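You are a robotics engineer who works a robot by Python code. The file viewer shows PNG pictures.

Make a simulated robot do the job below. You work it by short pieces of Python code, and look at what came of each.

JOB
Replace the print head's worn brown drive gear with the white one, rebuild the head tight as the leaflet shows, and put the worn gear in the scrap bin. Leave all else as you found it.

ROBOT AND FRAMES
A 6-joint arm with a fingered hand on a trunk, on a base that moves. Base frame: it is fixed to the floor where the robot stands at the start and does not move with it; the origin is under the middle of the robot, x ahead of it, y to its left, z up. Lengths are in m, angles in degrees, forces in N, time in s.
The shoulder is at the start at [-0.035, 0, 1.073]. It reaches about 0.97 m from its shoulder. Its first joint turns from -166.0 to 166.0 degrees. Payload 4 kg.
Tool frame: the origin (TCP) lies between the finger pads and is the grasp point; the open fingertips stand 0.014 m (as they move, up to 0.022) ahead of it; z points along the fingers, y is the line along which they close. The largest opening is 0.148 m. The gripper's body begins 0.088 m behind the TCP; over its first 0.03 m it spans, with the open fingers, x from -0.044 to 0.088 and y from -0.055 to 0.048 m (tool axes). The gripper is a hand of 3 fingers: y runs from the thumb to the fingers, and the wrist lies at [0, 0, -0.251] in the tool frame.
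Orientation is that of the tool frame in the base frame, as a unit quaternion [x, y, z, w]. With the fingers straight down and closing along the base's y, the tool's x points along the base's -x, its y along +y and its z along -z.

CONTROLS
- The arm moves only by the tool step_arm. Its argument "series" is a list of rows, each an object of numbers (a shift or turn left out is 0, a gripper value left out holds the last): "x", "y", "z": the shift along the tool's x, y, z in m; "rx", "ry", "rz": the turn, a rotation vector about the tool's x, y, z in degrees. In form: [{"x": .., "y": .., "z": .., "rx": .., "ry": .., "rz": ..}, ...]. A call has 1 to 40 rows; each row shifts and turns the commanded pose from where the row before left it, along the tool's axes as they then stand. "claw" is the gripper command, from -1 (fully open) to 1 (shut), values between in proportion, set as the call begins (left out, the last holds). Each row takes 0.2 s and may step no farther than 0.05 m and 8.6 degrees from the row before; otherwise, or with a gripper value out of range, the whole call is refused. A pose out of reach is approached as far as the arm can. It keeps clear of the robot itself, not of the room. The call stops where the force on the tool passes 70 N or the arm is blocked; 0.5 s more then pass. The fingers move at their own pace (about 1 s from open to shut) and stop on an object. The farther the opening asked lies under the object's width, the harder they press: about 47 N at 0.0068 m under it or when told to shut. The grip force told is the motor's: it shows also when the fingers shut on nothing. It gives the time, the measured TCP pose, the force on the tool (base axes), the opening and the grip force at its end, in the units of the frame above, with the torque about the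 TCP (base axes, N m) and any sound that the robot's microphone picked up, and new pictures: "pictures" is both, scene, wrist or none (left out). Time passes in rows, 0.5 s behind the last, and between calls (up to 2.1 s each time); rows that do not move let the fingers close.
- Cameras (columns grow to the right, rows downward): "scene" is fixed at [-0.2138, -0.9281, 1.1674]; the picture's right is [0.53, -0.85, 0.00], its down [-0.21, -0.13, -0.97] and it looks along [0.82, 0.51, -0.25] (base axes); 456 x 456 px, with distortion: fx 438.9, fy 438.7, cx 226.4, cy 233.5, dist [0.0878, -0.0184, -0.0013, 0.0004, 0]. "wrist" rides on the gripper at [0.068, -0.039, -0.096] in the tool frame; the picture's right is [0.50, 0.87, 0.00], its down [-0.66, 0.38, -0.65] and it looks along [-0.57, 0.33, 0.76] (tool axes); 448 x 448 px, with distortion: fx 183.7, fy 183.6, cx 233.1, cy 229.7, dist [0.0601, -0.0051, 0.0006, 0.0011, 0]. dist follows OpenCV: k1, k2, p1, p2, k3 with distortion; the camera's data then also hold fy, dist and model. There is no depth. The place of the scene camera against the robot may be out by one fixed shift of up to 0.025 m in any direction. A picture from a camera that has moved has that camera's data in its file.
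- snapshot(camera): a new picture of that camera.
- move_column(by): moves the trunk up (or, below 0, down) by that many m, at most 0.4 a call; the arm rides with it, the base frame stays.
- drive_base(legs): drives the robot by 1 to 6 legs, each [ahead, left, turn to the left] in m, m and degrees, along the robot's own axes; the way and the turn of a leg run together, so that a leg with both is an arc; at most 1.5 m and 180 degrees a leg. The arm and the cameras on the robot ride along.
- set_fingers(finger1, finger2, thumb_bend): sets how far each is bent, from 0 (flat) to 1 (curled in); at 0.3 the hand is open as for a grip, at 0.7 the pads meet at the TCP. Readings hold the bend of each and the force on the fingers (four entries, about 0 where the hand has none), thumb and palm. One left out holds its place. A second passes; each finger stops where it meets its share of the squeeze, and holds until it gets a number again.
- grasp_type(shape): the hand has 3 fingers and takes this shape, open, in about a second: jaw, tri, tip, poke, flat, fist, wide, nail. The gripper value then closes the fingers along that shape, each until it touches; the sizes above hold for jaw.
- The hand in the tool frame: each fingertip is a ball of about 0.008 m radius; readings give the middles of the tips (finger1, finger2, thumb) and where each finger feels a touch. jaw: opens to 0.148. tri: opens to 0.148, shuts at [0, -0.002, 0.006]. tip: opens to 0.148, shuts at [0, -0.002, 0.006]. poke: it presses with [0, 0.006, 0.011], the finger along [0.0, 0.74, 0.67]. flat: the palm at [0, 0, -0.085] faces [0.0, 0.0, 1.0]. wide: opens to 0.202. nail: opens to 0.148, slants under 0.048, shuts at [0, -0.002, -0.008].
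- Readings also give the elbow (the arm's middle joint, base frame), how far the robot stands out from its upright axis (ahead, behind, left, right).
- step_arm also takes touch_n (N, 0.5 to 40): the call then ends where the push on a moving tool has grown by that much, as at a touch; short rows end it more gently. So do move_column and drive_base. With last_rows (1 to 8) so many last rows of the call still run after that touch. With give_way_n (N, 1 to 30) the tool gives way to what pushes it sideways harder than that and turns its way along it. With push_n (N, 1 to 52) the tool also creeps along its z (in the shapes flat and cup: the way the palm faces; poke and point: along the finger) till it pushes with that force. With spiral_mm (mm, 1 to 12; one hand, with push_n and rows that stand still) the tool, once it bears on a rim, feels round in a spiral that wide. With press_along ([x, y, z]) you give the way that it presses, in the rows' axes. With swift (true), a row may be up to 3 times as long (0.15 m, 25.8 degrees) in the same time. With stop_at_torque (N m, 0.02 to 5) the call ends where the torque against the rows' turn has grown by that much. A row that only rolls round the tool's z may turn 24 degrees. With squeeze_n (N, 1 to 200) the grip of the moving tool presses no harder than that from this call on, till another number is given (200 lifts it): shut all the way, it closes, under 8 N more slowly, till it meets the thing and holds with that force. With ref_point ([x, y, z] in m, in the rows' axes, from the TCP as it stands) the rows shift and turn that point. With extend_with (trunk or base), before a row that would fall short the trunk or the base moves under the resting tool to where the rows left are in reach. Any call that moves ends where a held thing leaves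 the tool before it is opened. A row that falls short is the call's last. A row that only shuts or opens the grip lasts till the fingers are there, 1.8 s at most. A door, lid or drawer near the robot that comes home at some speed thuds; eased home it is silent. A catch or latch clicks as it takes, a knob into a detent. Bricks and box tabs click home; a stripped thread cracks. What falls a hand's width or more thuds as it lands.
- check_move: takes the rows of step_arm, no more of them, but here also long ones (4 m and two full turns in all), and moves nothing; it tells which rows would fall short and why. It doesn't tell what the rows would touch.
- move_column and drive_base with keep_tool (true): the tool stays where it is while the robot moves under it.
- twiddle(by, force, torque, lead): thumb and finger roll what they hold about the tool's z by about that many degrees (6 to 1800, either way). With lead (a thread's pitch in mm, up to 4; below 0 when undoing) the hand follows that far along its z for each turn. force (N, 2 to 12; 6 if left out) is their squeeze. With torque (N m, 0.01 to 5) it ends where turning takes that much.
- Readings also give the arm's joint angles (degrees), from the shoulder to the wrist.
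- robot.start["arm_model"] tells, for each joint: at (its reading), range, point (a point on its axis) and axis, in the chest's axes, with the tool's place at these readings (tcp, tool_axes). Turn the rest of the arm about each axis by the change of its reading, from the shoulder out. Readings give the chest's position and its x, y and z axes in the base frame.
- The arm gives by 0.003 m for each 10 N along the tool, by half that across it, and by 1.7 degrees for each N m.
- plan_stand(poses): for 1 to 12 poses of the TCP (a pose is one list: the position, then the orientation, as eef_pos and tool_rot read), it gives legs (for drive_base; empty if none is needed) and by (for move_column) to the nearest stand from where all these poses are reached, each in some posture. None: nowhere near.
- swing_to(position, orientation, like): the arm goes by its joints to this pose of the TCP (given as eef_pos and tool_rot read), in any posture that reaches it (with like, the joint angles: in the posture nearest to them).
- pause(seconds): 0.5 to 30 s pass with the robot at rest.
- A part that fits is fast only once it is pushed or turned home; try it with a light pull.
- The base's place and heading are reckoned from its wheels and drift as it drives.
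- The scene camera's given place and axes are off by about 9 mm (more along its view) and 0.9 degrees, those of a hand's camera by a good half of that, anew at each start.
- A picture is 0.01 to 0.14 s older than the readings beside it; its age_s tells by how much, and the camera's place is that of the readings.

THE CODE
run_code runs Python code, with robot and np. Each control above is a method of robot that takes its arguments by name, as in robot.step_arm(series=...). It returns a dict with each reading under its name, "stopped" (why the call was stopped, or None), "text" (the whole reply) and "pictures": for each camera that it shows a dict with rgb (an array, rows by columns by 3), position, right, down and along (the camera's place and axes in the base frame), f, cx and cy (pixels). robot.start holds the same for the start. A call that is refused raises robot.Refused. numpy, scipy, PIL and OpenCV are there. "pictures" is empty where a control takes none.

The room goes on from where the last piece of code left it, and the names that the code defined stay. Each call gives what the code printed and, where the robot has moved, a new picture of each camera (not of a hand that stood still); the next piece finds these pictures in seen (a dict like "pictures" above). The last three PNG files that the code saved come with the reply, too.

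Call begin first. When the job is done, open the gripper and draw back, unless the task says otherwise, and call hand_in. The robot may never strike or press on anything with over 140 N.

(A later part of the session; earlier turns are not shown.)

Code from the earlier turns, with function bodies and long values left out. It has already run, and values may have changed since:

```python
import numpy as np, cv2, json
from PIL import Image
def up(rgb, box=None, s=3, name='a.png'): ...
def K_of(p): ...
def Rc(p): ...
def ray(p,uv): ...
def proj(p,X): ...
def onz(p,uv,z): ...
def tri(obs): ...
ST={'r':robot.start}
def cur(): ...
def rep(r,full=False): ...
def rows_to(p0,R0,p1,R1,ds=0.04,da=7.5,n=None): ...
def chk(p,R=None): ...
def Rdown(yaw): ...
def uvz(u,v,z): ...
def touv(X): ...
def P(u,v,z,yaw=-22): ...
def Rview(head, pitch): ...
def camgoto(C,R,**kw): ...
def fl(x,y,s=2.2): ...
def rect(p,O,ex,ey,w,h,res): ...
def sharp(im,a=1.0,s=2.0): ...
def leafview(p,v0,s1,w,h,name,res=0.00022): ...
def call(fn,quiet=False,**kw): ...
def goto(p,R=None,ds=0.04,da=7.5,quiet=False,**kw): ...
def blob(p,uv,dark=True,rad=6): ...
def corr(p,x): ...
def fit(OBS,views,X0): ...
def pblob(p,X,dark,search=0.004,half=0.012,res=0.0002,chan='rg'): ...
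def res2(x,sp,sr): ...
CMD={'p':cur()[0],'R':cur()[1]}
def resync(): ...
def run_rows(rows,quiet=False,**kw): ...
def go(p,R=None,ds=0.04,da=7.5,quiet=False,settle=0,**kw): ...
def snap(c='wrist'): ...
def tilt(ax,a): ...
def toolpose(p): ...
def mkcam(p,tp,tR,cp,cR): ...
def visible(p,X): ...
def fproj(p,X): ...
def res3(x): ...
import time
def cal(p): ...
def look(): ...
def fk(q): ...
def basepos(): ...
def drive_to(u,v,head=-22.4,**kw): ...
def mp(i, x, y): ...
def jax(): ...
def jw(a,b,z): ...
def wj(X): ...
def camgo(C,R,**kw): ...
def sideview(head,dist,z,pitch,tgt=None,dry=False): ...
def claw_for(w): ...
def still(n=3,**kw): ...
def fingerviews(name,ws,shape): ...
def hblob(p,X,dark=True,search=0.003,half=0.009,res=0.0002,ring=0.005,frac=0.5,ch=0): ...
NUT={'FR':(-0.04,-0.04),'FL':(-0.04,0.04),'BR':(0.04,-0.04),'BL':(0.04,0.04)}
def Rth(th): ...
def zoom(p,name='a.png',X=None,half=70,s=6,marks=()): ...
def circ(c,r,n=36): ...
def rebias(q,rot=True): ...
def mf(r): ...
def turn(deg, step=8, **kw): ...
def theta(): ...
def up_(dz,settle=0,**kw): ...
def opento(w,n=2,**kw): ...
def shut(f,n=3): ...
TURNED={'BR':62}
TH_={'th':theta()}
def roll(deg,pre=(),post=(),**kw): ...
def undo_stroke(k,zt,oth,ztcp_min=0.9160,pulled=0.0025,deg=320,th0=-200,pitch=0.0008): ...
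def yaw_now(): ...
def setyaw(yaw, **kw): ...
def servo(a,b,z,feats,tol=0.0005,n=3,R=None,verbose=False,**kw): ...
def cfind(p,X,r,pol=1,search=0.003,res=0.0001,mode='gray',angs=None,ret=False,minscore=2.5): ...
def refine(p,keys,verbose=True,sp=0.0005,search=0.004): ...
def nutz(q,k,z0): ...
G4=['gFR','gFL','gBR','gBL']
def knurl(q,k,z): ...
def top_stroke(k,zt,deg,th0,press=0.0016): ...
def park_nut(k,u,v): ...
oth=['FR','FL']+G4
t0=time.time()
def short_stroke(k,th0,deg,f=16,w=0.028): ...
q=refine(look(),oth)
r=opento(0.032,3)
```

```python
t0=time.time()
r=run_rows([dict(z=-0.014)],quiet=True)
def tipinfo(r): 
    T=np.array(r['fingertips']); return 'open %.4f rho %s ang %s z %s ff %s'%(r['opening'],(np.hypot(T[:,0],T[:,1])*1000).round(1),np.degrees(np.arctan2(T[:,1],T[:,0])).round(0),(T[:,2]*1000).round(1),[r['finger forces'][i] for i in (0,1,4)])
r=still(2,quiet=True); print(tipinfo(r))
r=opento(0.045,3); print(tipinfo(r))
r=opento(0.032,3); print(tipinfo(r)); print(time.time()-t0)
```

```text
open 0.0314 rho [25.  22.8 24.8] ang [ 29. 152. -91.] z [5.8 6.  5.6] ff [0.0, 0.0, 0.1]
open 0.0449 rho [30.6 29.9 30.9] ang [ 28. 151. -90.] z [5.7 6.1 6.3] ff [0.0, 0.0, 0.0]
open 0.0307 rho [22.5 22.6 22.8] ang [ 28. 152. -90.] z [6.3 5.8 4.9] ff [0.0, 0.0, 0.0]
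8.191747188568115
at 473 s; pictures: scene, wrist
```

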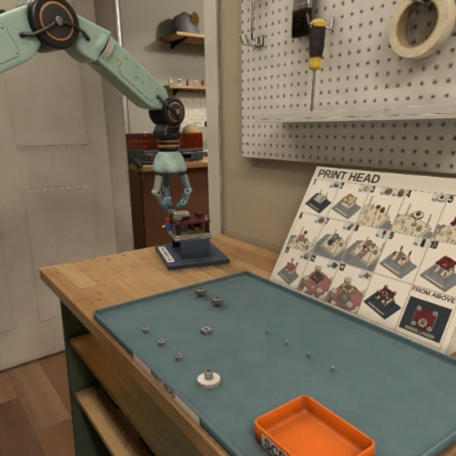

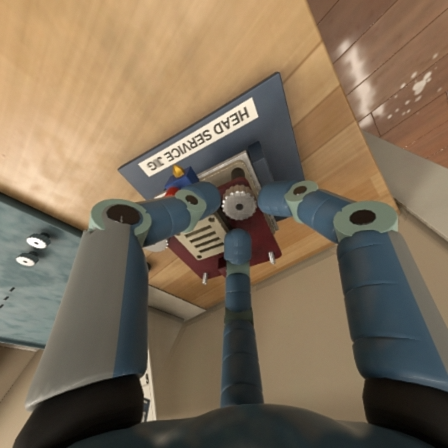

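```python
t0=time.time()
def short_stroke(k,th0,deg,f=16,w=0.033,z=0.9166,verbose=True,**kw):
    a,b=NUT[k]
    q=refine(look(),oth,verbose=False); rebias(q,rot=False)
    r=go(jw(a,b,z),CMD['R'],quiet=True,settle=1); s0=tipinfo(r); f0=mf(r)
    r=shut(f,1)
    r=turn(deg,step=8,quiet=True,settle=1,**kw); TH_['th']=th0+deg; TURNED[k]+=deg
    T=r['wrist_torque'][2]; 
    if verbose: print(k,TURNED[k],'| pre',s0,f0,'\n    T',T,'F',r['ft_force'],tipinfo(r),r['stopped'])
    r=run_rows([dict(x=0)]*2+[dict(z=-0.011)],claw=claw_for(w),quiet=True); r=go(CMD['p'],Rth(th0),da=8.4,quiet=True); TH_['th']=th0
    return T
roll(-25-TH_['th'],quiet=True); TURNED['FL']=0
for i in range(5):
    T=short_stroke('FL',-25,24)
    if i>=1 and abs(T)<0.05: break
q=refine(look(),oth); zoom(q); print(time.time()-t0)
```

```text
FL 24 | pre open 0.0321 rho [23.8 22.6 24.2] ang [ 26. 147. -90.] z [6.  6.3 6.2] ff [0.0, 0.0, 0.0] [ 0.76 -0.28  0.  ] 
    T -0.09 F [1.3, -1.8, -0.4] open 0.0201 rho [16.5 16.6 17.6] ang [ 43. 155. -90.] z [5.  5.8 3.9] ff [15.9, 15.0, 14.5] None
FL 48 | pre open 0.0344 rho [25.5 24.9 24.1] ang [ 32. 150. -91.] z [6.  6.9 5.6] ff [0.0, 0.0, 0.1] [ 0.56 -0.05 -0.2 ] 
    T -0.08 F [-2.0, 1.9, -1.0] open 0.0219 rho [15.  17.  17.7] ang [ 32. 148. -89.] z [4.6 5.7 5.1] ff [12.4, 13.6, 15.5] None
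FL 72 | pre open 0.0330 rho [23.  24.4 24.6] ang [ 31. 149. -90.] z [5.1 5.7 6.4] ff [0.0, 0.0, 0.0] [-0.02 -1.06 -1.  ] 
    T -0.07 F [0.1, -2.9, -0.6] open 0.0204 rho [16.6 16.2 17.2] ang [ 35. 150. -92.] z [4.  5.  5.3] ff [14.8, 14.8, 14.5] None
FL 96 | pre open 0.0335 rho [23.6 23.6 24.3] ang [ 28. 152. -90.] z [4.1 6.  5.4] ff [0.1, 0.0, 0.1] [-0.5   0.75 -0.8 ] 
    T -0.05 F [-0.2, -0.7, -0.3] open 0.0201 rho [17.6 17.  16.3] ang [ 29. 152. -91.] z [4.6 4.4 5.3] ff [13.9, 14.1, 14.4] None
FL 120 | pre open 0.0347 rho [24.5 23.8 23.9] ang [ 31. 149. -90.] z [5.6 5.5 6.3] ff [0.0, 0.0, 0.0] [ 0.51  0.17 -0.7 ] 
    T -0.04 F [-2.5, 1.3, 0.2] open 0.0212 rho [17.1 18.3 18.4] ang [ 24. 150. -90.] z [4.8 3.8 6.5] ff [11.5, 12.4, 14.1] None
refine [('FL', 6.8, 0.8), ('gFL', 7.8, 0.2), ('gBR', 7.9, 0.7)] tcp(jig,mm) [-39.22  40.17 928.62] shift [ 0.1 -0.7 -0. ] tilt [-0.18  0.07]
150.62178897857666
at 503 s; pictures: scene, wrist, a.png
```

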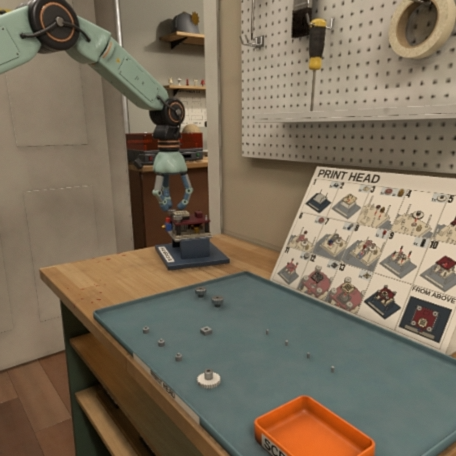

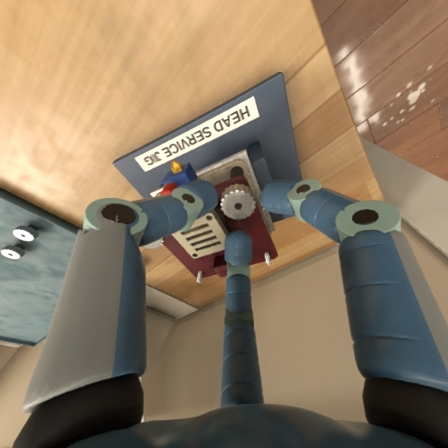

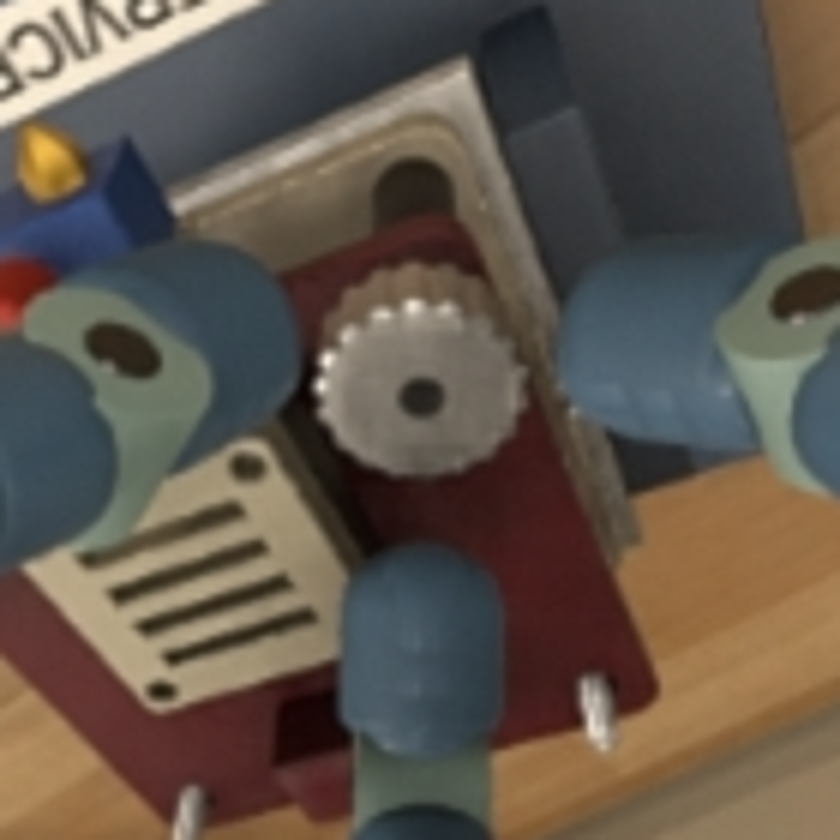

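```python
t0=time.time()
def spin(k,zt,degs,th0=-190):
    a,b=NUT[k]
    r=roll(th0-TH_['th'],pre=[dict(z=-0.006)],quiet=True); opento(0.032,1)
    q=servo(a,b,0.934,oth,n=2); print('z',nutz(q,k,zt))
    opento(0.009,3)
    for d in degs:
        top_stroke(k,zt,d,th0); zt+=0.0007*d/360; zt=min(zt,0.916)
    r=go(jw(a,b,0.934),CMD['R'],claw=claw_for(0.032),settle=3,quiet=True)
    q=refine(look(),oth); z=nutz(q,k,zt); print('z after',z); rebias(q,rot=False); return q,z
q,zt=spin('FL',0.9133,[320]*5)
zoom(q); print(time.time()-t0)
```

```text
servo err mm [-0.58  0.    0.29] tilt [-0.26  0.18] None
z 0.9128357320627668
FL 440 press [ 0.5  -0.85  3.67] end [-1.45  2.87  4.99] [0.01, 0.01, -0.03] [4.7, 1.4, 0.0, 0.1, 0.0, 0.0] None
FL 760 press [ 1.09 -1.39  4.34] end [-1.83  1.59  4.84] [-0.01, 0.09, -0.01] [5.0, 0.6, 0.0, 0.0, 0.0, 0.0] None
FL 1080 press [-0.71 -0.22  2.85] end [1.05 1.58 6.2 ] [0.07, -0.02, -0.01] [0.1, 5.4, 0.0, 0.0, 0.1, 0.0] None
FL 1400 press [ 0.57 -1.26  3.69] end [-1.65  1.12  5.92] [-0.02, 0.07, 0.02] [6.0, 0.0, 0.1, 0.1, 0.1, 0.0] None
FL 1720 press [-0.2  -0.12  3.48] end [0.89 1.23 6.08] [0.08, -0.03, -0.01] [0.0, 5.5, 0.1, 0.0, 0.0, 0.0] None
refine [('FR', 10.2, 0.2), ('gBL', 8.7, 0.2)] tcp(jig,mm) [-39.4   39.81 934.47] shift [ 0.7 -0.1  0. ] tilt [0.07 0.06]
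z after 0.9154495090332966
126.70503211021423
at 547 s; pictures: scene, wrist, a.png
```

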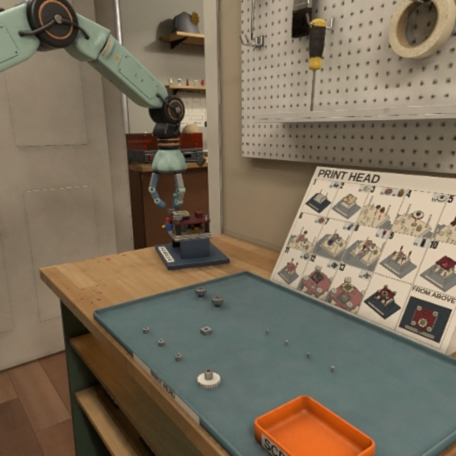

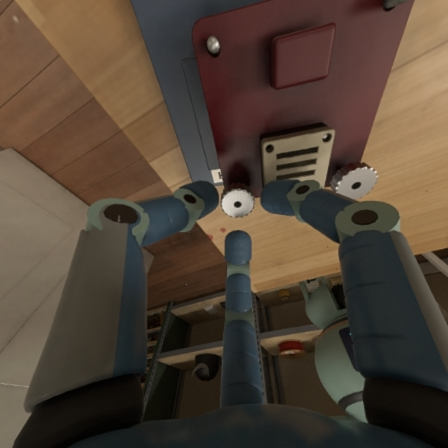

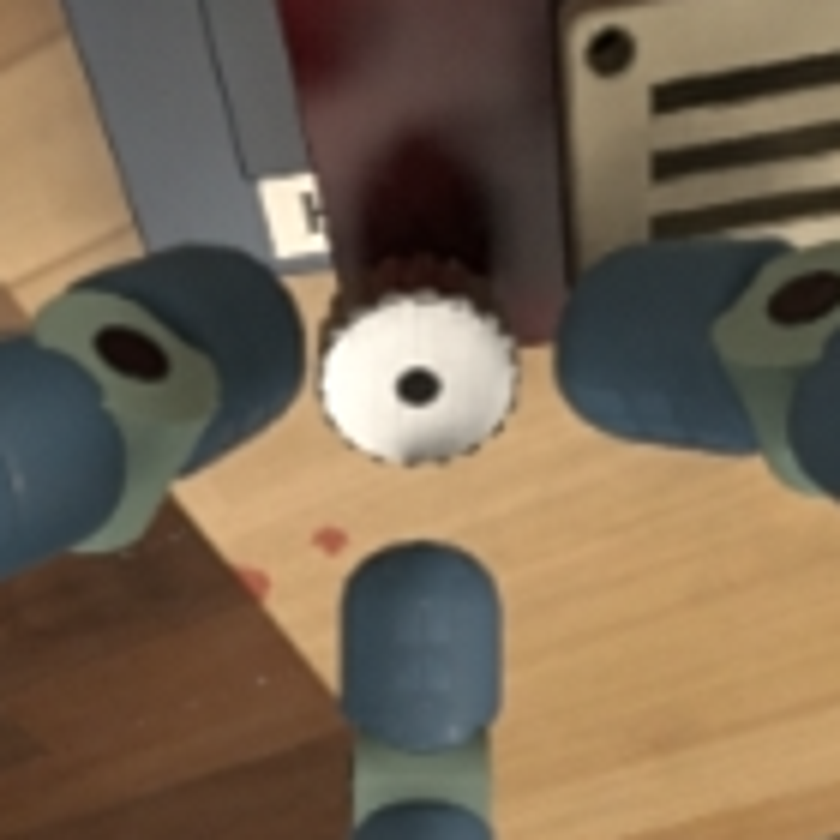

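```python
t0=time.time()
def grab_test(k,th,zt):
    a,b=NUT[k]
    roll(th-TH_['th'],quiet=True); q=servo(a,b,0.928,oth,n=2); q=servo(a,b,zt+0.0008,oth,n=2,touch_n=3)
    r=shut(5,3); print(tipinfo(r))
    r=up_(0.0025,settle=2,quiet=True); f=mf(r); print('pull',f)
    return f[2]>-1.3
free=grab_test('FL',-13,0.9158)
if free: park_nut('FL',0.64,-0.30)
print(time.time()-t0)
```

```text
servo err mm [-0.59  0.51 -0.3 ] tilt [-0.15 -0.24] None
servo err mm [-0.82 -0.61  0.63] tilt [-0.1  -0.28] None
open 0.0213 rho [18.2 19.4 18.6] ang [ 29. 149. -88.] z [6.1 6.8 4.2] ff [3.0, 4.0, 2.4]
pull [ 0.58  0.06 -2.95]
25.772585153579712
at 554 s; pictures: scene, wrist
```

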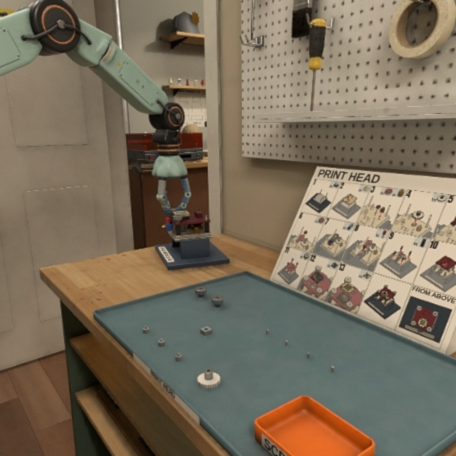

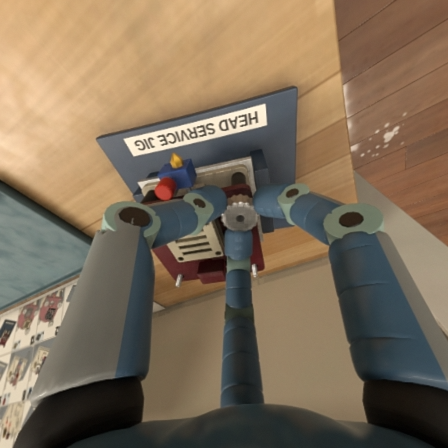

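```python
t0=time.time()
r=turn(14,step=5,quiet=True,settle=2); TH_['th']+=14; f=mf(r); print(f,r['wrist_torque'])
free=f[2]>-1.0
if not free:
    up_(-0.002,quiet=True); opento(0.033,3); run_rows([dict(z=-0.012)],quiet=True)
    q,zt=spin('FL',0.9158,[320])
    free=grab_test('FL',-24,0.916)
    if not free:
        r=turn(22,step=5,quiet=True,settle=2); TH_['th']+=22; f=mf(r); print(f,r['wrist_torque']); free=f[2]>-1.0
if free: park_nut('FL',0.64,-0.30)
print(time.time()-t0)
```

```text
[ 1.35 -0.36 -3.29] [0.0, 0.0, -0.01]
servo err mm [-0.43 -0.22  0.65] tilt [-0.05  0.29] None
z 0.9157030820693555
FL 2040 press [-0.79 -0.32  3.94] end [-1.53 -0.29  6.85] [0.03, 0.06, -0.02] [3.7, 2.9, 0.0, 0.0, 0.5, 0.0] None
refine [('FR', 9.8, 0.1), ('gBL', 8.8, 0.1)] tcp(jig,mm) [-40.4   40.07 933.74] shift [ 0.2  0.3 -0.3] tilt [-0.38  0.11]
z after 0.9156705078882353
servo err mm [-0.27  0.48  1.1 ] tilt [-0.14  0.39] None
servo err mm [-0.86  0.43  0.49] tilt [-0.13  0.36] None
open 0.0200 rho [17.8 18.7 18.1] ang [ 33. 148. -88.] z [5.6 6.3 6.4] ff [4.5, 5.5, 4.7]
pull [0.26 0.25 0.03]
0.0207 [4.3, 5.6, 0.1, 0.0, 5.1, 0.0]
  >> stopped in row 10: the force on the tool changed by as much as was asked; the commanded pose now lies on the row's line, as far along as the tool got
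down at [0.4774, -0.5207, 0.8039] 0.0213
parked [ 0.6423 -0.3003  0.8035]
101.2970232963562
at 591 s; pictures: scene, wrist, a.png
```

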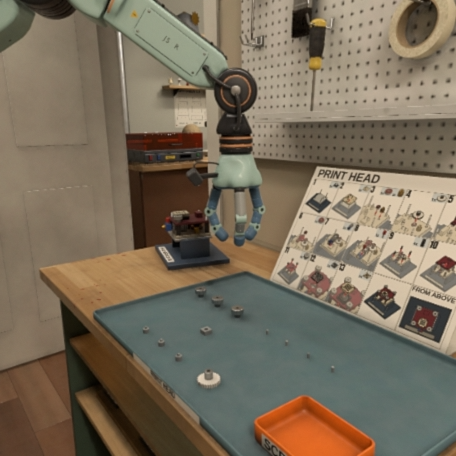

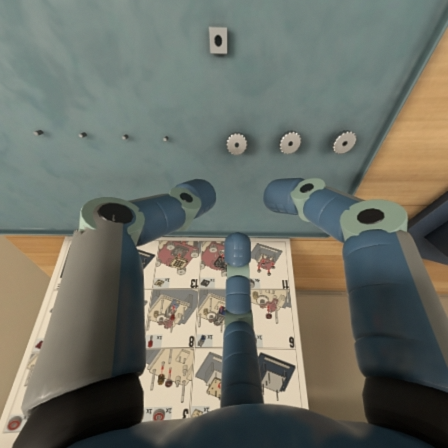

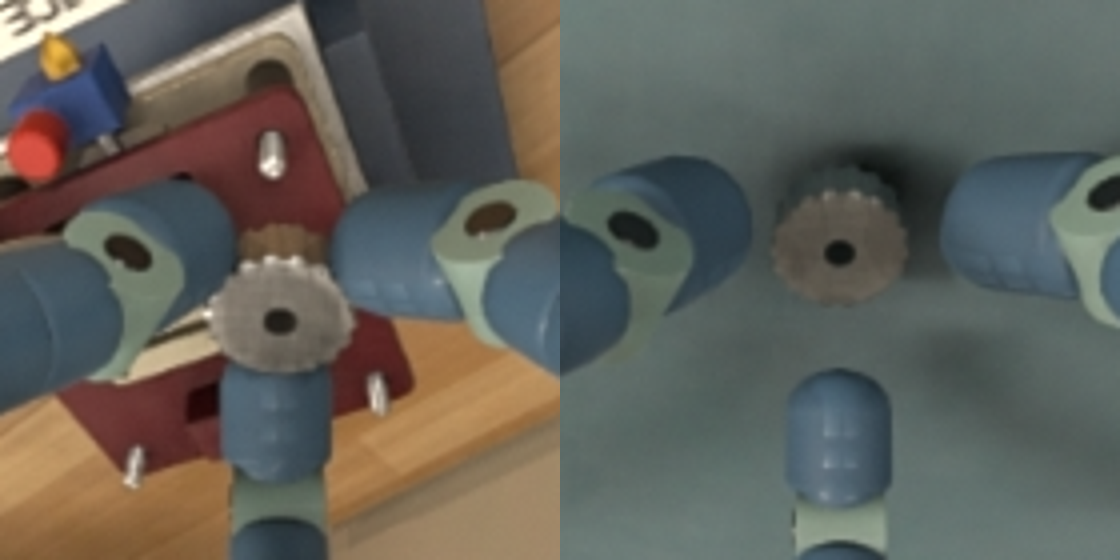

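```python
t0=time.time()
r=go(jw(-0.04,-0.04,0.945),Rth(1),ds=0.045,claw=claw_for(0.033),settle=1,quiet=True); TH_['th']=theta()
oth=['FR']+G4; TURNED['FR']=0
q=servo(-0.04,-0.04,0.929,oth,verbose=True)
for i in range(7):
    T=short_stroke('FR',1,24)
    if i>=3 and abs(T)<0.055: break
q=refine(look(),oth); zoom(q); print(time.time()-t0)
```

```text
refine [('FR', 6.2, 0.1), ('gBR', 5.9, 0.2), ('gBL', 7.4, 0.1)] tcp(jig,mm) [-37.27 -41.27 930.24] shift [-0.8  0.3 -0.4] tilt [0.1  0.13]
refine [('FR', 6.2, 0.1), ('gBR', 5.8, 0.2), ('gBL', 7.9, 0.2)] tcp(jig,mm) [-39.19 -40.74 927.99] shift [ 0.9 -0.9  0.4] tilt [0.11 0.13]
refine [('FR', 5.9, 0.1), ('gBR', 5.4, 0.2), ('gBL', 7.3, 0.1)] tcp(jig,mm) [-40.79 -40.41 929.05] shift [ 0.5 -1.2  0.3] tilt [0.22 0.08]
servo err mm [-0.79 -0.41  0.05] tilt [0.22 0.08] None
FR 24 | pre open 0.0321 rho [24.4 24.2 24.4] ang [ 30. 150. -89.] z [6.1 5.7 6.5] ff [0.0, 0.1, 0.0] [-0.59 -0.23  0.2 ] 
    T -0.15 F [-3.2, -0.5, -0.5] open 0.0198 rho [15.6 18.8 16.7] ang [ 36. 162. -90.] z [4.9 5.  6.1] ff [13.5, 15.0, 15.7] None
FR 48 | pre open 0.0336 rho [25.5 23.6 24.6] ang [ 31. 149. -89.] z [6.4 5.8 5.4] ff [0.0, 0.0, 0.1] [-0.61 -0.51  0.  ] 
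    T -0.12 F [0.3, 0.6, 0.2] open 0.0205 rho [18.  15.9 17.1] ang [ 40. 161. -89.] z [5.1 5.1 5.9] ff [15.3, 12.4, 15.3] None
FR 72 | pre open 0.0331 rho [24.3 23.5 25.5] ang [ 29. 150. -91.] z [5.5 5.7 6.7] ff [0.1, 0.0, 0.0] [-0.26  0.31 -0.3 ] 
    T -0.1 F [1.0, -2.4, -0.2] open 0.0196 rho [16.8 15.3 18. ] ang [ 39. 161. -90.] z [5.4 5.  6.3] ff [14.3, 13.5, 14.9] None
FR 96 | pre open 0.0342 rho [24.5 25.1 24.9] ang [ 28. 152. -93.] z [6.1 5.8 5.5] ff [0.0, 0.1, 0.0] [ 0.54  0.45 -0.3 ] 
    T -0.07 F [-2.7, 2.0, -0.8] open 0.0215 rho [16.1 17.2 16.4] ang [ 33. 150. -90.] z [5.6 5.1 5.1] ff [12.8, 14.0, 15.6] None
FR 120 | pre open 0.0342 rho [25.  24.5 23.5] ang [ 29. 150. -91.] z [5.5 6.2 4.7] ff [0.0, 0.0, 0.0] [ 0.54 -0.33 -0.2 ] 
    T -0.09 F [0.3, 0.4, -0.3] open 0.0230 rho [16.4 16.3 18.2] ang [ 40. 155. -90.] z [5.1 4.9 4.6] ff [15.0, 13.4, 14.7] None
FR 144 | pre open 0.0335 rho [24.  23.9 23.9] ang [ 30. 149. -92.] z [6.3 6.1 5.6] ff [0.1, 0.0, 0.1] [-0.27 -0.62 -0.1 ] 
    T -0.04 F [-2.0, 1.7, -0.5] open 0.0204 rho [16.4 17.6 17.6] ang [ 31. 151. -89.] z [5.2 5.9 5.7] ff [12.7, 14.3, 15.3] None
refine [('FR', 5.9, 0.4), ('gBR', 5.3, 0.6), ('gBL', 7.5, 0.1)] tcp(jig,mm) [-39.47 -40.04 927.31] shift [-0.6 -1.3 -0.1] tilt [-0.15  0.22]
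145.77630591392517
at 632 s; pictures: scene, wrist, a.png
```

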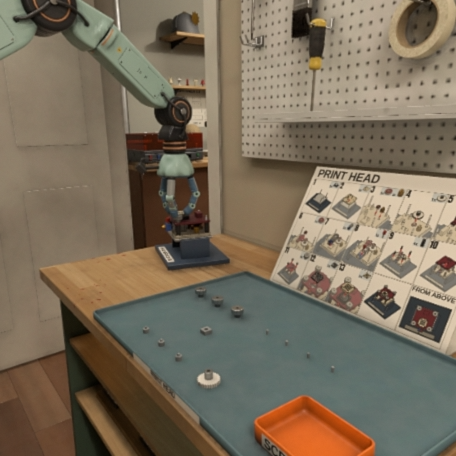

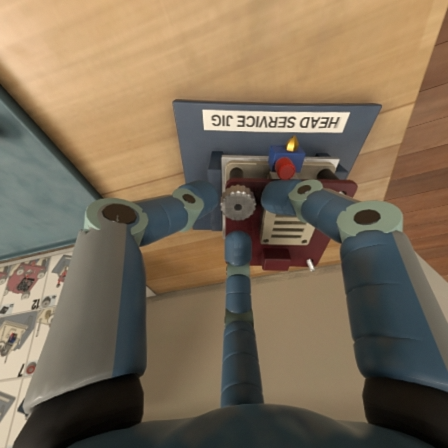

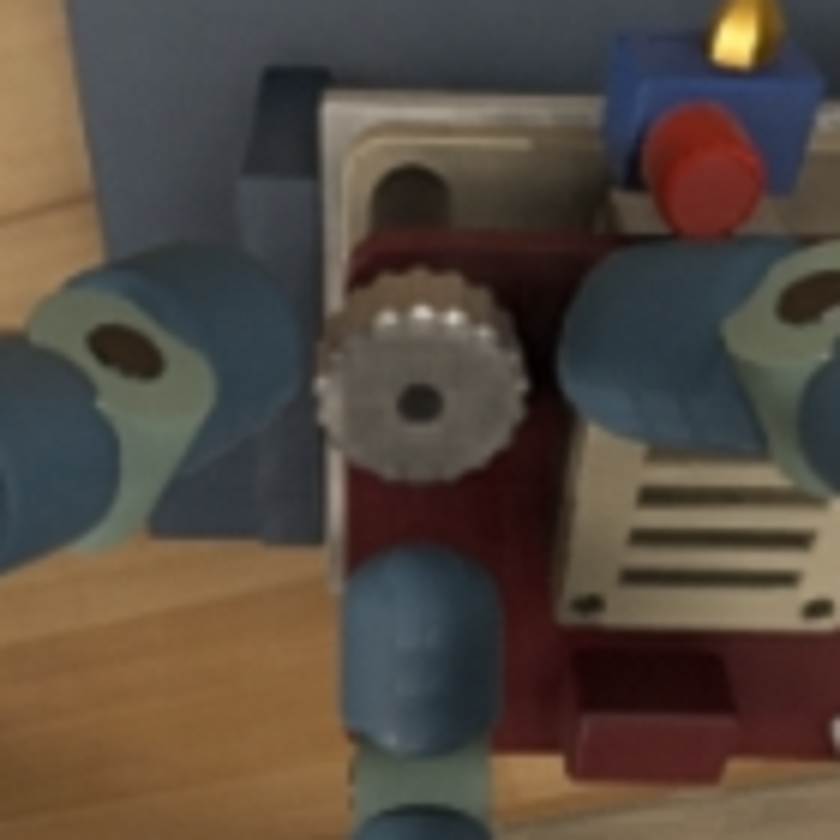

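```python
t0=time.time()
q,zt=spin('FR',0.9133,[320]*6)
free=grab_test('FR',13,0.916)
if free: park_nut('FR',0.72,-0.20)
else: zoom(look())
print(time.time()-t0)
```

```text
servo err mm [-1.04  1.66 -2.2 ] tilt [0.05 0.22] None
z 0.9126691877573976
FR 464 press [-0.81  0.53  3.39] end [0.27 1.23 2.75] [0.07, 0.03, -0.01] [0.1, 3.1, 0.0, 0.0, 0.1, 0.1] None
FR 784 press [-0.44  0.24  2.78] end [0.09 0.47 2.34] [0.03, -0.01, 0.01] [0.3, 2.5, 0.0, 0.1, 0.1, 0.0] None
FR 1104 press [-0.92 -0.25  4.14] end [ 0.29 -0.   -0.02] [0.0, 0.02, 0.01] [0.0, 0.0, 0.1, 0.0, 0.1, 0.0] None
FR 1424 press [-0.54  0.43  1.56] end [-1.42  1.24  0.03] [0.03, 0.01, 0.0] [1.8, 2.0, 0.1, 0.0, 0.0, 0.0] None
FR 1744 press [0.08 0.11 1.32] end [-0.64  0.02  0.9 ] [-0.02, -0.02, 0.0] [0.8, 0.0, 0.0, 0.0, 0.1, 0.0] None
FR 2064 press [-0.24  0.07 -0.21] end [ 0.21 -0.08 -0.02] [-0.04, -0.01, -0.01] [0.0, 0.0, 0.0, 0.0, 0.1, 0.0] None
refine [('FR', 11.7, 0.2), ('gBR', 5.1, 0.1), ('gBL', 9.1, 0.9)] tcp(jig,mm) [-40.3  -40.58 934.98] shift [-0.3 -0.6 -0.1] tilt [0.12 0.04]
z after 0.9128094329294151
servo err mm [ 0.41  0.17 -0.49] tilt [0.14 0.26] None
servo err mm [0.43 0.14 0.71] tilt [0.21 0.23] None
open 0.0225 rho [19.2 18.9 17.9] ang [ 29. 149. -90.] z [4.9 5.8 5.9] ff [2.3, 2.9, 3.2]
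pull [-0.43  0.02 -2.31]
202.5348174571991
at 692 s; pictures: scene, wrist, a.png
```

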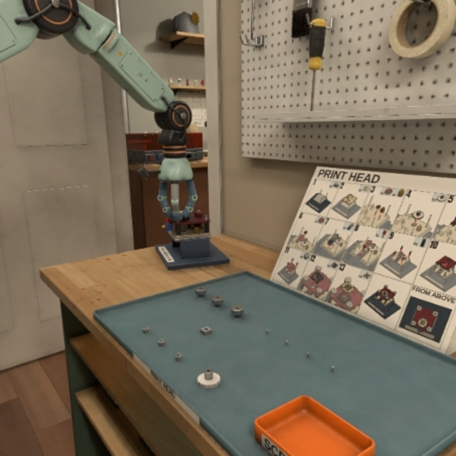

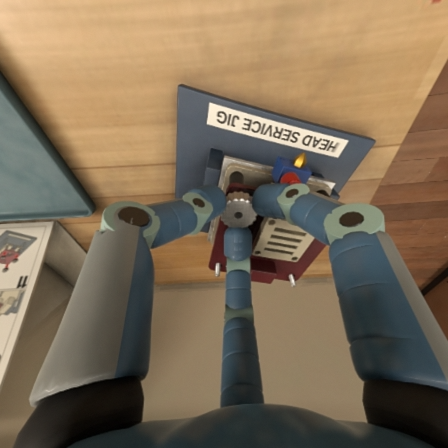

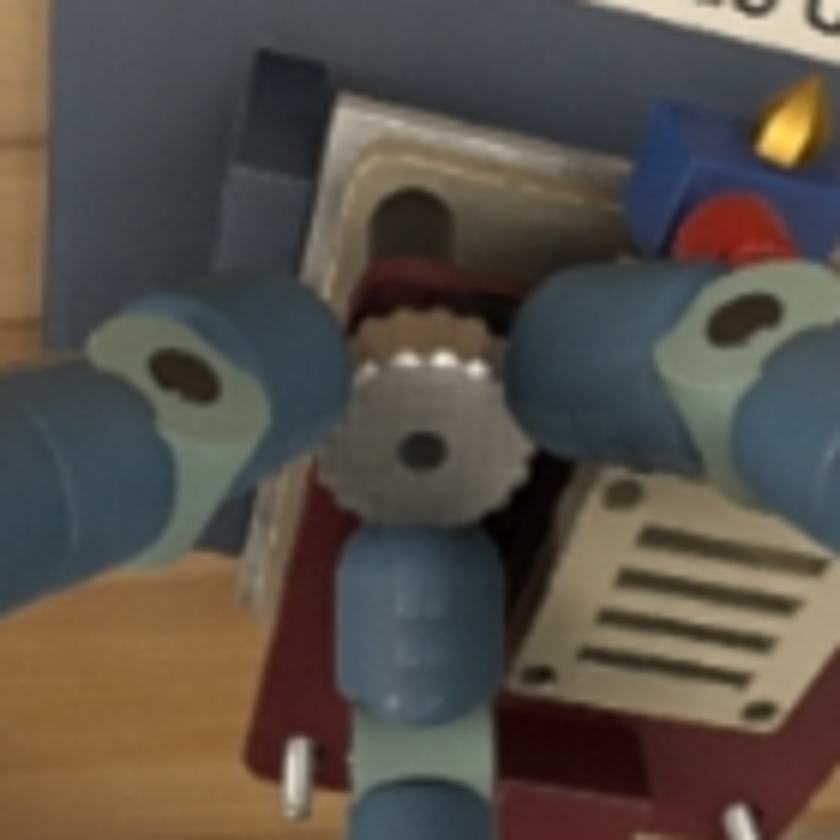

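```python
t0=time.time()
up_(-0.002,quiet=True); opento(0.033,3); run_rows([dict(z=-0.011)],quiet=True); roll(1-TH_['th'],quiet=True); TURNED['FR']=144
for i in range(3): T=short_stroke('FR',1,24)
def top_stroke(k,zt,deg,th0,F=6.0):
    a,b=NUT[k]
    r=go(jw(a,b,zt+0.014-0.0003*F),CMD['R'],settle=2,quiet=True); f0=mf(r)
    for i in range(3):
        if abs(f0[2]-F)<1.6: break
        r=up_(-(F-max(f0[2],0))*0.0003,settle=2,quiet=True); f0=mf(r)
    r=roll(deg,post=[dict(x=0)]*2,quiet=True); f1=mf(r); TURNED[k]+=deg
    print(k,TURNED[k],'press',f0,'end',f1,r['wrist_torque'],r['finger forces'],'cmd z',round(CMD['p'][2],4),r['stopped'])
    r=roll(th0-TH_['th'],pre=[dict(z=-0.008)],quiet=True)
q,zt=spin('FR',0.9131,[320]*2)
print(time.time()-t0)
```

```text
FR 168 | pre open 0.0319 rho [24.1 24.7 23.8] ang [ 31. 150. -91.] z [6.9 6.2 5.6] ff [0.0, 0.1, 0.0] [ 1.25  0.53 -0.3 ] 
    T -0.06 F [-0.3, 0.8, -0.4] open 0.0181 rho [17.3 17.1 18. ] ang [ 33. 151. -89.] z [6.3 6.3 5. ] ff [10.4, 10.3, 10.9] None
FR 192 | pre open 0.0318 rho [24.1 25.3 24.3] ang [ 29. 150. -90.] z [6.7 6.  6.7] ff [0.1, 0.0, 0.1] [ 0.21 -0.09 -0.2 ] 
    T -0.02 F [-2.0, 2.0, 0.7] open 0.0204 rho [15.7 19.1 16.5] ang [ 33. 148. -89.] z [5.3 4.6 5.5] ff [13.3, 14.1, 15.4] None
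FR 216 | pre open 0.0345 rho [24.7 25.8 25.5] ang [ 30. 149. -91.] z [5.9 6.1 6.3] ff [0.0, 0.0, 0.0] [1.01 0.98 0.7 ] 
    T -0.07 F [0.3, 1.6, 0.3] open 0.0215 rho [17.2 16.6 17.2] ang [ 35. 157. -90.] z [5.2 4.8 5.3] ff [13.6, 12.9, 14.3] None
servo err mm [-0.03  0.38  0.12] tilt [0.04 0.24] None
z 0.9131
FR 536 press [-0.7  -0.09  4.53] end [-1.7   2.28  6.61] [0.03, 0.04, 0.01] [5.6, 1.8, 0.0, 0.0, 0.1, 0.0] cmd z 0.9253 None
FR 856 press [-0.53 -0.44  6.38] end [0.6  0.92 7.04] [0.04, 0.05, -0.04] [4.7, 2.9, 0.0, 0.1, 0.0, 0.0] cmd z 0.9259 None
refine [('FR', 11.1, 0.1), ('gBL', 9.5, 0.1)] tcp(jig,mm) [-39.93 -39.89 932.82] shift [ 0.1  0.4 -0.2] tilt [-0.05  0.14]
z after 0.9132654689781876
174.55026936531067
at 734 s; pictures: scene, wrist
```

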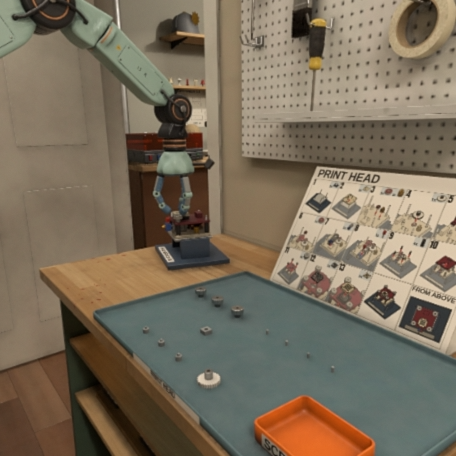

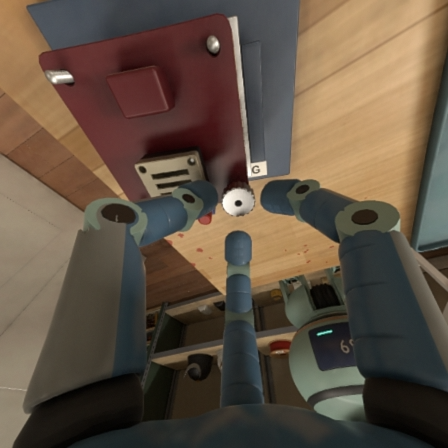

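```python
t0=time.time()
oth=G4
q,zt=spin('FR',0.9142,[320]*4)
free=grab_test('FR',13,0.9158)
if free: park_nut('FR',0.72,-0.20)
else: zoom(look())
print(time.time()-t0, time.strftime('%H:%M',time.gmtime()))
```

```text
Traceback (most recent call last):
  File "code67", line 4, in <module>
    q,zt=spin('FR',0.9142,[320]*4)
         ~~~~^^^^^^^^^^^^^^^^^^^^^
  File "code61", line 5, in spin
    r=roll(th0-TH_['th'],pre=[dict(z=-0.006)],quiet=True); opento(0.032,1)
  File "code42", line 7, in roll
    return run_rows(list(pre)+[dict(rz=-deg/n)]*n+list(post),**kw)
                                       ~~~~^~
ZeroDivisionError: division by zero
at 734 s; pictures: none, as the robot has not moved
```

```python
def roll(deg,pre=(),post=(),**kw):
    n=max(1,int(np.ceil(abs(deg)/23.9))); TH_['th']+=deg
    return run_rows(list(pre)+[dict(rz=-deg/n)]*n+list(post),**kw)
t0=time.time()
q,zt=spin('FR',0.9142,[320]*4)
free=grab_test('FR',13,0.9158)
if free: park_nut('FR',0.72,-0.20)
else: zoom(look())
print(time.time()-t0)
```

```text
servo err mm [ 1.05 -1.21  0.85] tilt [-0.05  0.23] None
z 0.9133697208928795
FR 1176 press [ 0.6  -1.51  6.84] end [-0.73  1.48  9.85] [-0.04, 0.14, -0.04] [10.9, 0.0, 0.0, 0.1, 0.0, 0.0] cmd z 0.9264 None
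FR 1496 press [ 0.79 -1.57  5.33] end [-0.31  2.6   7.41] [-0.03, 0.07, 0.0] [6.4, 0.5, 0.0, 0.0, 0.4, 0.0] cmd z 0.927 None
FR 1816 press [ 0.14 -1.82  6.03] end [0.02 1.84 9.35] [-0.03, 0.07, -0.02] [8.1, 0.1, 0.0, 0.0, 0.7, 0.0] cmd z 0.9276 None
FR 2136 press [ 0.18 -1.78  5.44] end [ 0.82 -1.73  6.78] [-0.02, 0.06, 0.0] [3.6, 3.4, 0.1, 0.1, 0.5, 0.0] cmd z 0.9282 None
refine [('gBR', 5.0, 0.5), ('gBL', 9.5, 0.4)] tcp(jig,mm) [-41.51 -39.11 932.54] shift [-0.3  0.9  0. ] tilt [0.01 0.29]
z after 0.9152248931041621
servo err mm [-1.02 -0.34  0.84] tilt [0.12 0.19] None
servo err mm [ 0.06  0.66 -0.31] tilt [0.14 0.19] None
open 0.0204 rho [16.9 18.4 19.2] ang [ 29. 151. -91.] z [6.5 5.7 6.4] ff [3.1, 4.2, 4.1]
pull [ 0.15  0.33 -0.52]
0.0202 [2.6, 4.4, 0.0, 0.1, 4.4, 0.0]
  >> stopped in row 11: the force on the tool changed by as much as was asked; the commanded pose now lies on the row's line, as far along as the tool got
down at [0.5887, -0.4586, 0.8036] 0.0209
parked [ 0.7205 -0.199   0.8035]
155.48269748687744
at 789 s; pictures: scene, wrist, a.png
```

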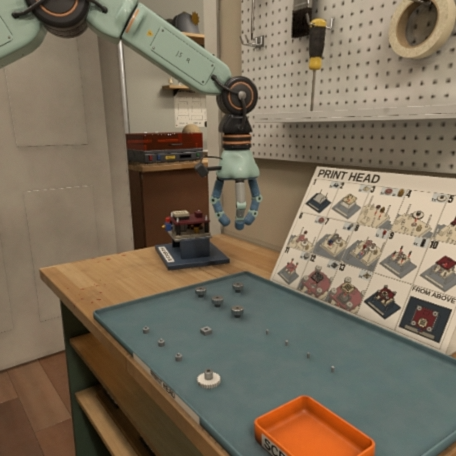

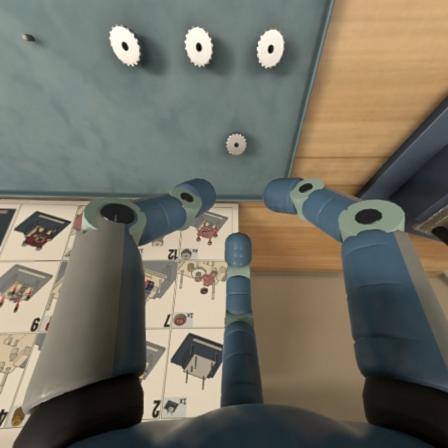

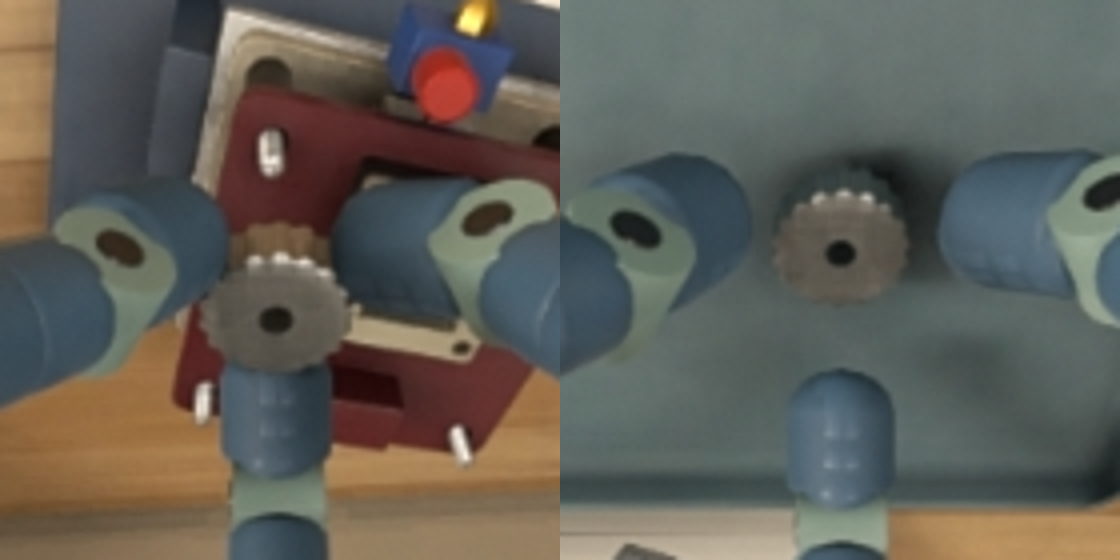

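```python
t0=time.time()
r=go(jw(0,0,0.95),Rth(0),ds=0.045,claw=claw_for(0.14),settle=2,quiet=True); TH_['th']=theta()
CV=[]
for th in (0,-150,120):
    roll(th-TH_['th'],post=[dict(x=0)]*2,quiet=True); q=refine(look(),G4); CV.append(q)
def top(p,z,half=0.07,res=0.0002,c=(0,0),grid=0.01):
    A,B=jax(); n=int(round(2*half/res)); im=rect(p,jw(c[0]+half,c[1]+half,z),-B,-A,2*half+res,2*half+res,res)[:n,:n].copy()
    if grid:
        for a in np.arange(np.ceil((c[0]-half)/grid),np.floor((c[0]+half)/grid)+1)*grid:
            for b in np.arange(np.ceil((c[1]-half)/grid),np.floor((c[1]+half)/grid)+1)*grid:
                x,y=int(round((c[1]+half-b)/res)),int(round((c[0]+half-a)/res))
                cv2.circle(im,(x,y),2 if (abs(a)<1e-6 or abs(b)<1e-6) else 1,(0,255,0),-1)
    return im
Image.fromarray(np.hstack([top(CV[0],0.8937),top(CV[2],0.8937)])).save('a.png')
zoom(CV[1],'b.png',X=jw(0,0,0.9),half=100,s=5); print(time.time()-t0)
```

```text
refine [('gFR', 8.4, 0.2), ('gFL', 7.7, 0.1), ('gBR', 8.3, 0.2), ('gBL', 8.5, 0.1)] tcp(jig,mm) [  1.44   0.63 949.53] shift [-0.2 -1.  -0. ] tilt [-0.13 -0.07]
refine [('gFR', 7.9, 0.1), ('gFL', 7.6, 0.1), ('gBR', 7.9, 0.2), ('gBL', 9.4, 0.3)] tcp(jig,mm) [ -0.38   0.43 950.51] shift [-0.2 -0.2 -0.1] tilt [0.03 0.27]
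refine [('gFR', 8.5, 0.3), ('gFL', 7.8, 0.0), ('gBR', 6.2, 0.9), ('gBL', 8.3, 0.2)] tcp(jig,mm) [  0.32  -0.72 950.25] shift [-0.2 -0.5  0.2] tilt [-0.14  0.17]
15.201476573944092
at 797 s; pictures: scene, wrist, a.png, b.png
```

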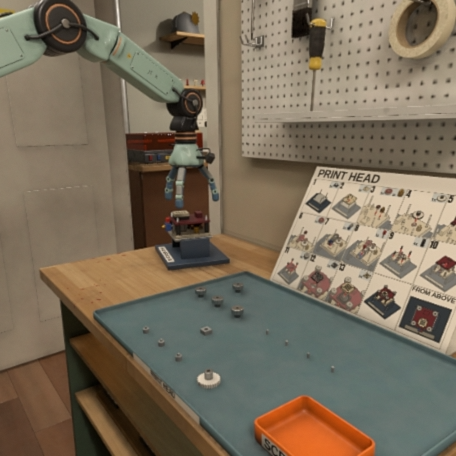

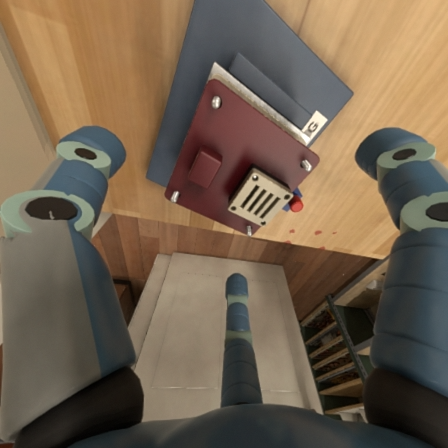

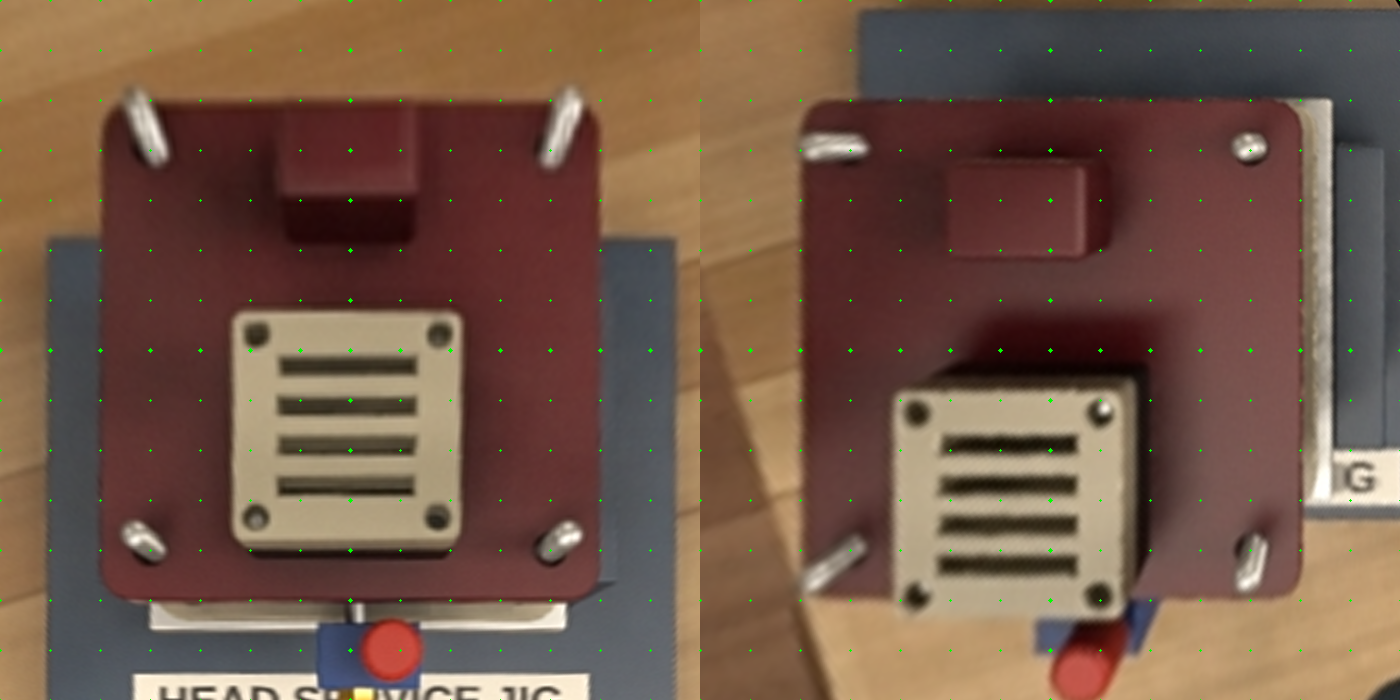

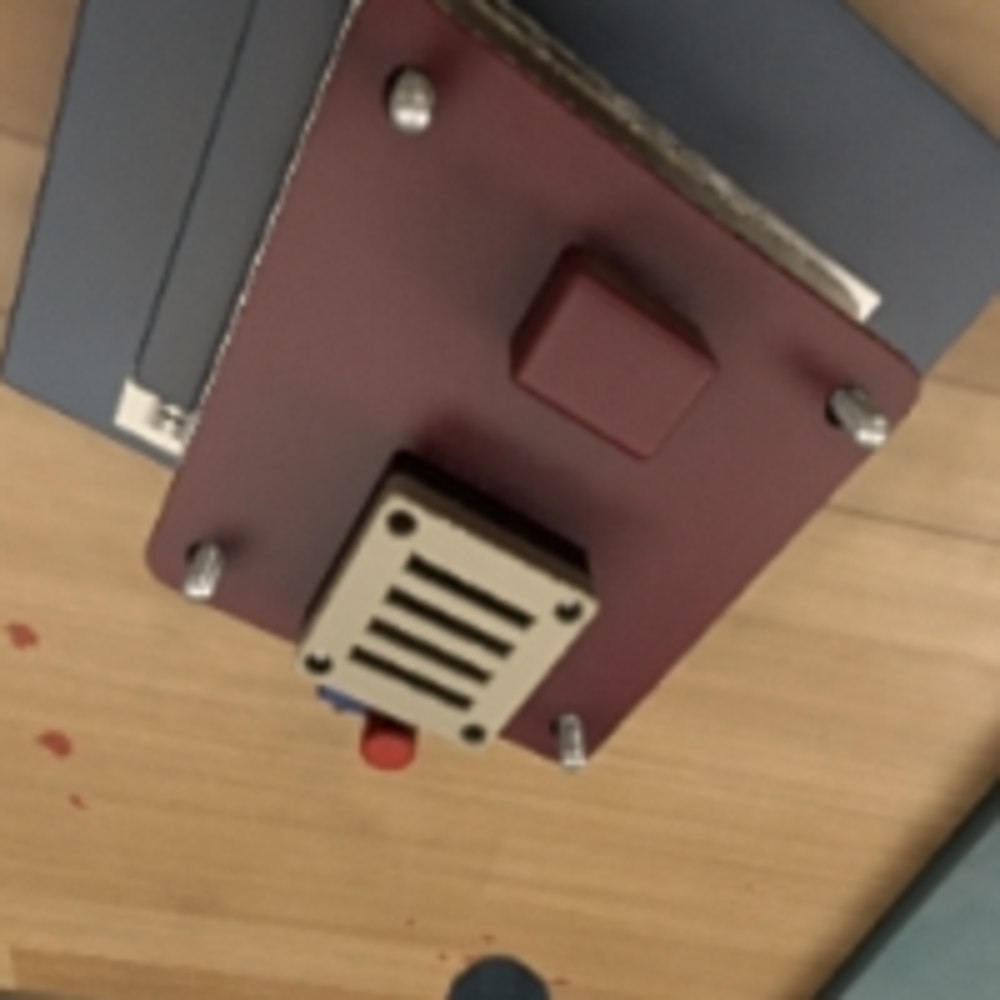

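```python
r=opento(0.116,4); print(tipinfo(r)); p=look(); s=snap('scene')
def hub(p,uv,ang,off):
    # intersect pixel ray with the finger's side plane (offset toward the camera); return radial,z in tool frame
    o,d=ray(p,uv); o=p['tR'].inv().apply(o-p['tp']); d=p['tR'].inv().apply(d)
    e=np.array([np.cos(np.radians(ang)),np.sin(np.radians(ang)),0]); n=np.array([-e[1],e[0],0]); n*=np.sign(n@o)
    X=o+d*(off-n@o)/(n@d); return round(X@e,4),round(X[2],4)
up(p['rgb'],None,2.2,'a.png'); up(s['rgb'],(140,130,240,240),9,'b.png'); PF=p
```

```text
open 0.1162 rho [65.9 65.9 66.1] ang [ 30. 150. -90.] z [5.9 5.3 5.6] ff [0.0, 0.0, 0.0]
at 799 s; pictures: scene, wrist, a.png, b.png
```

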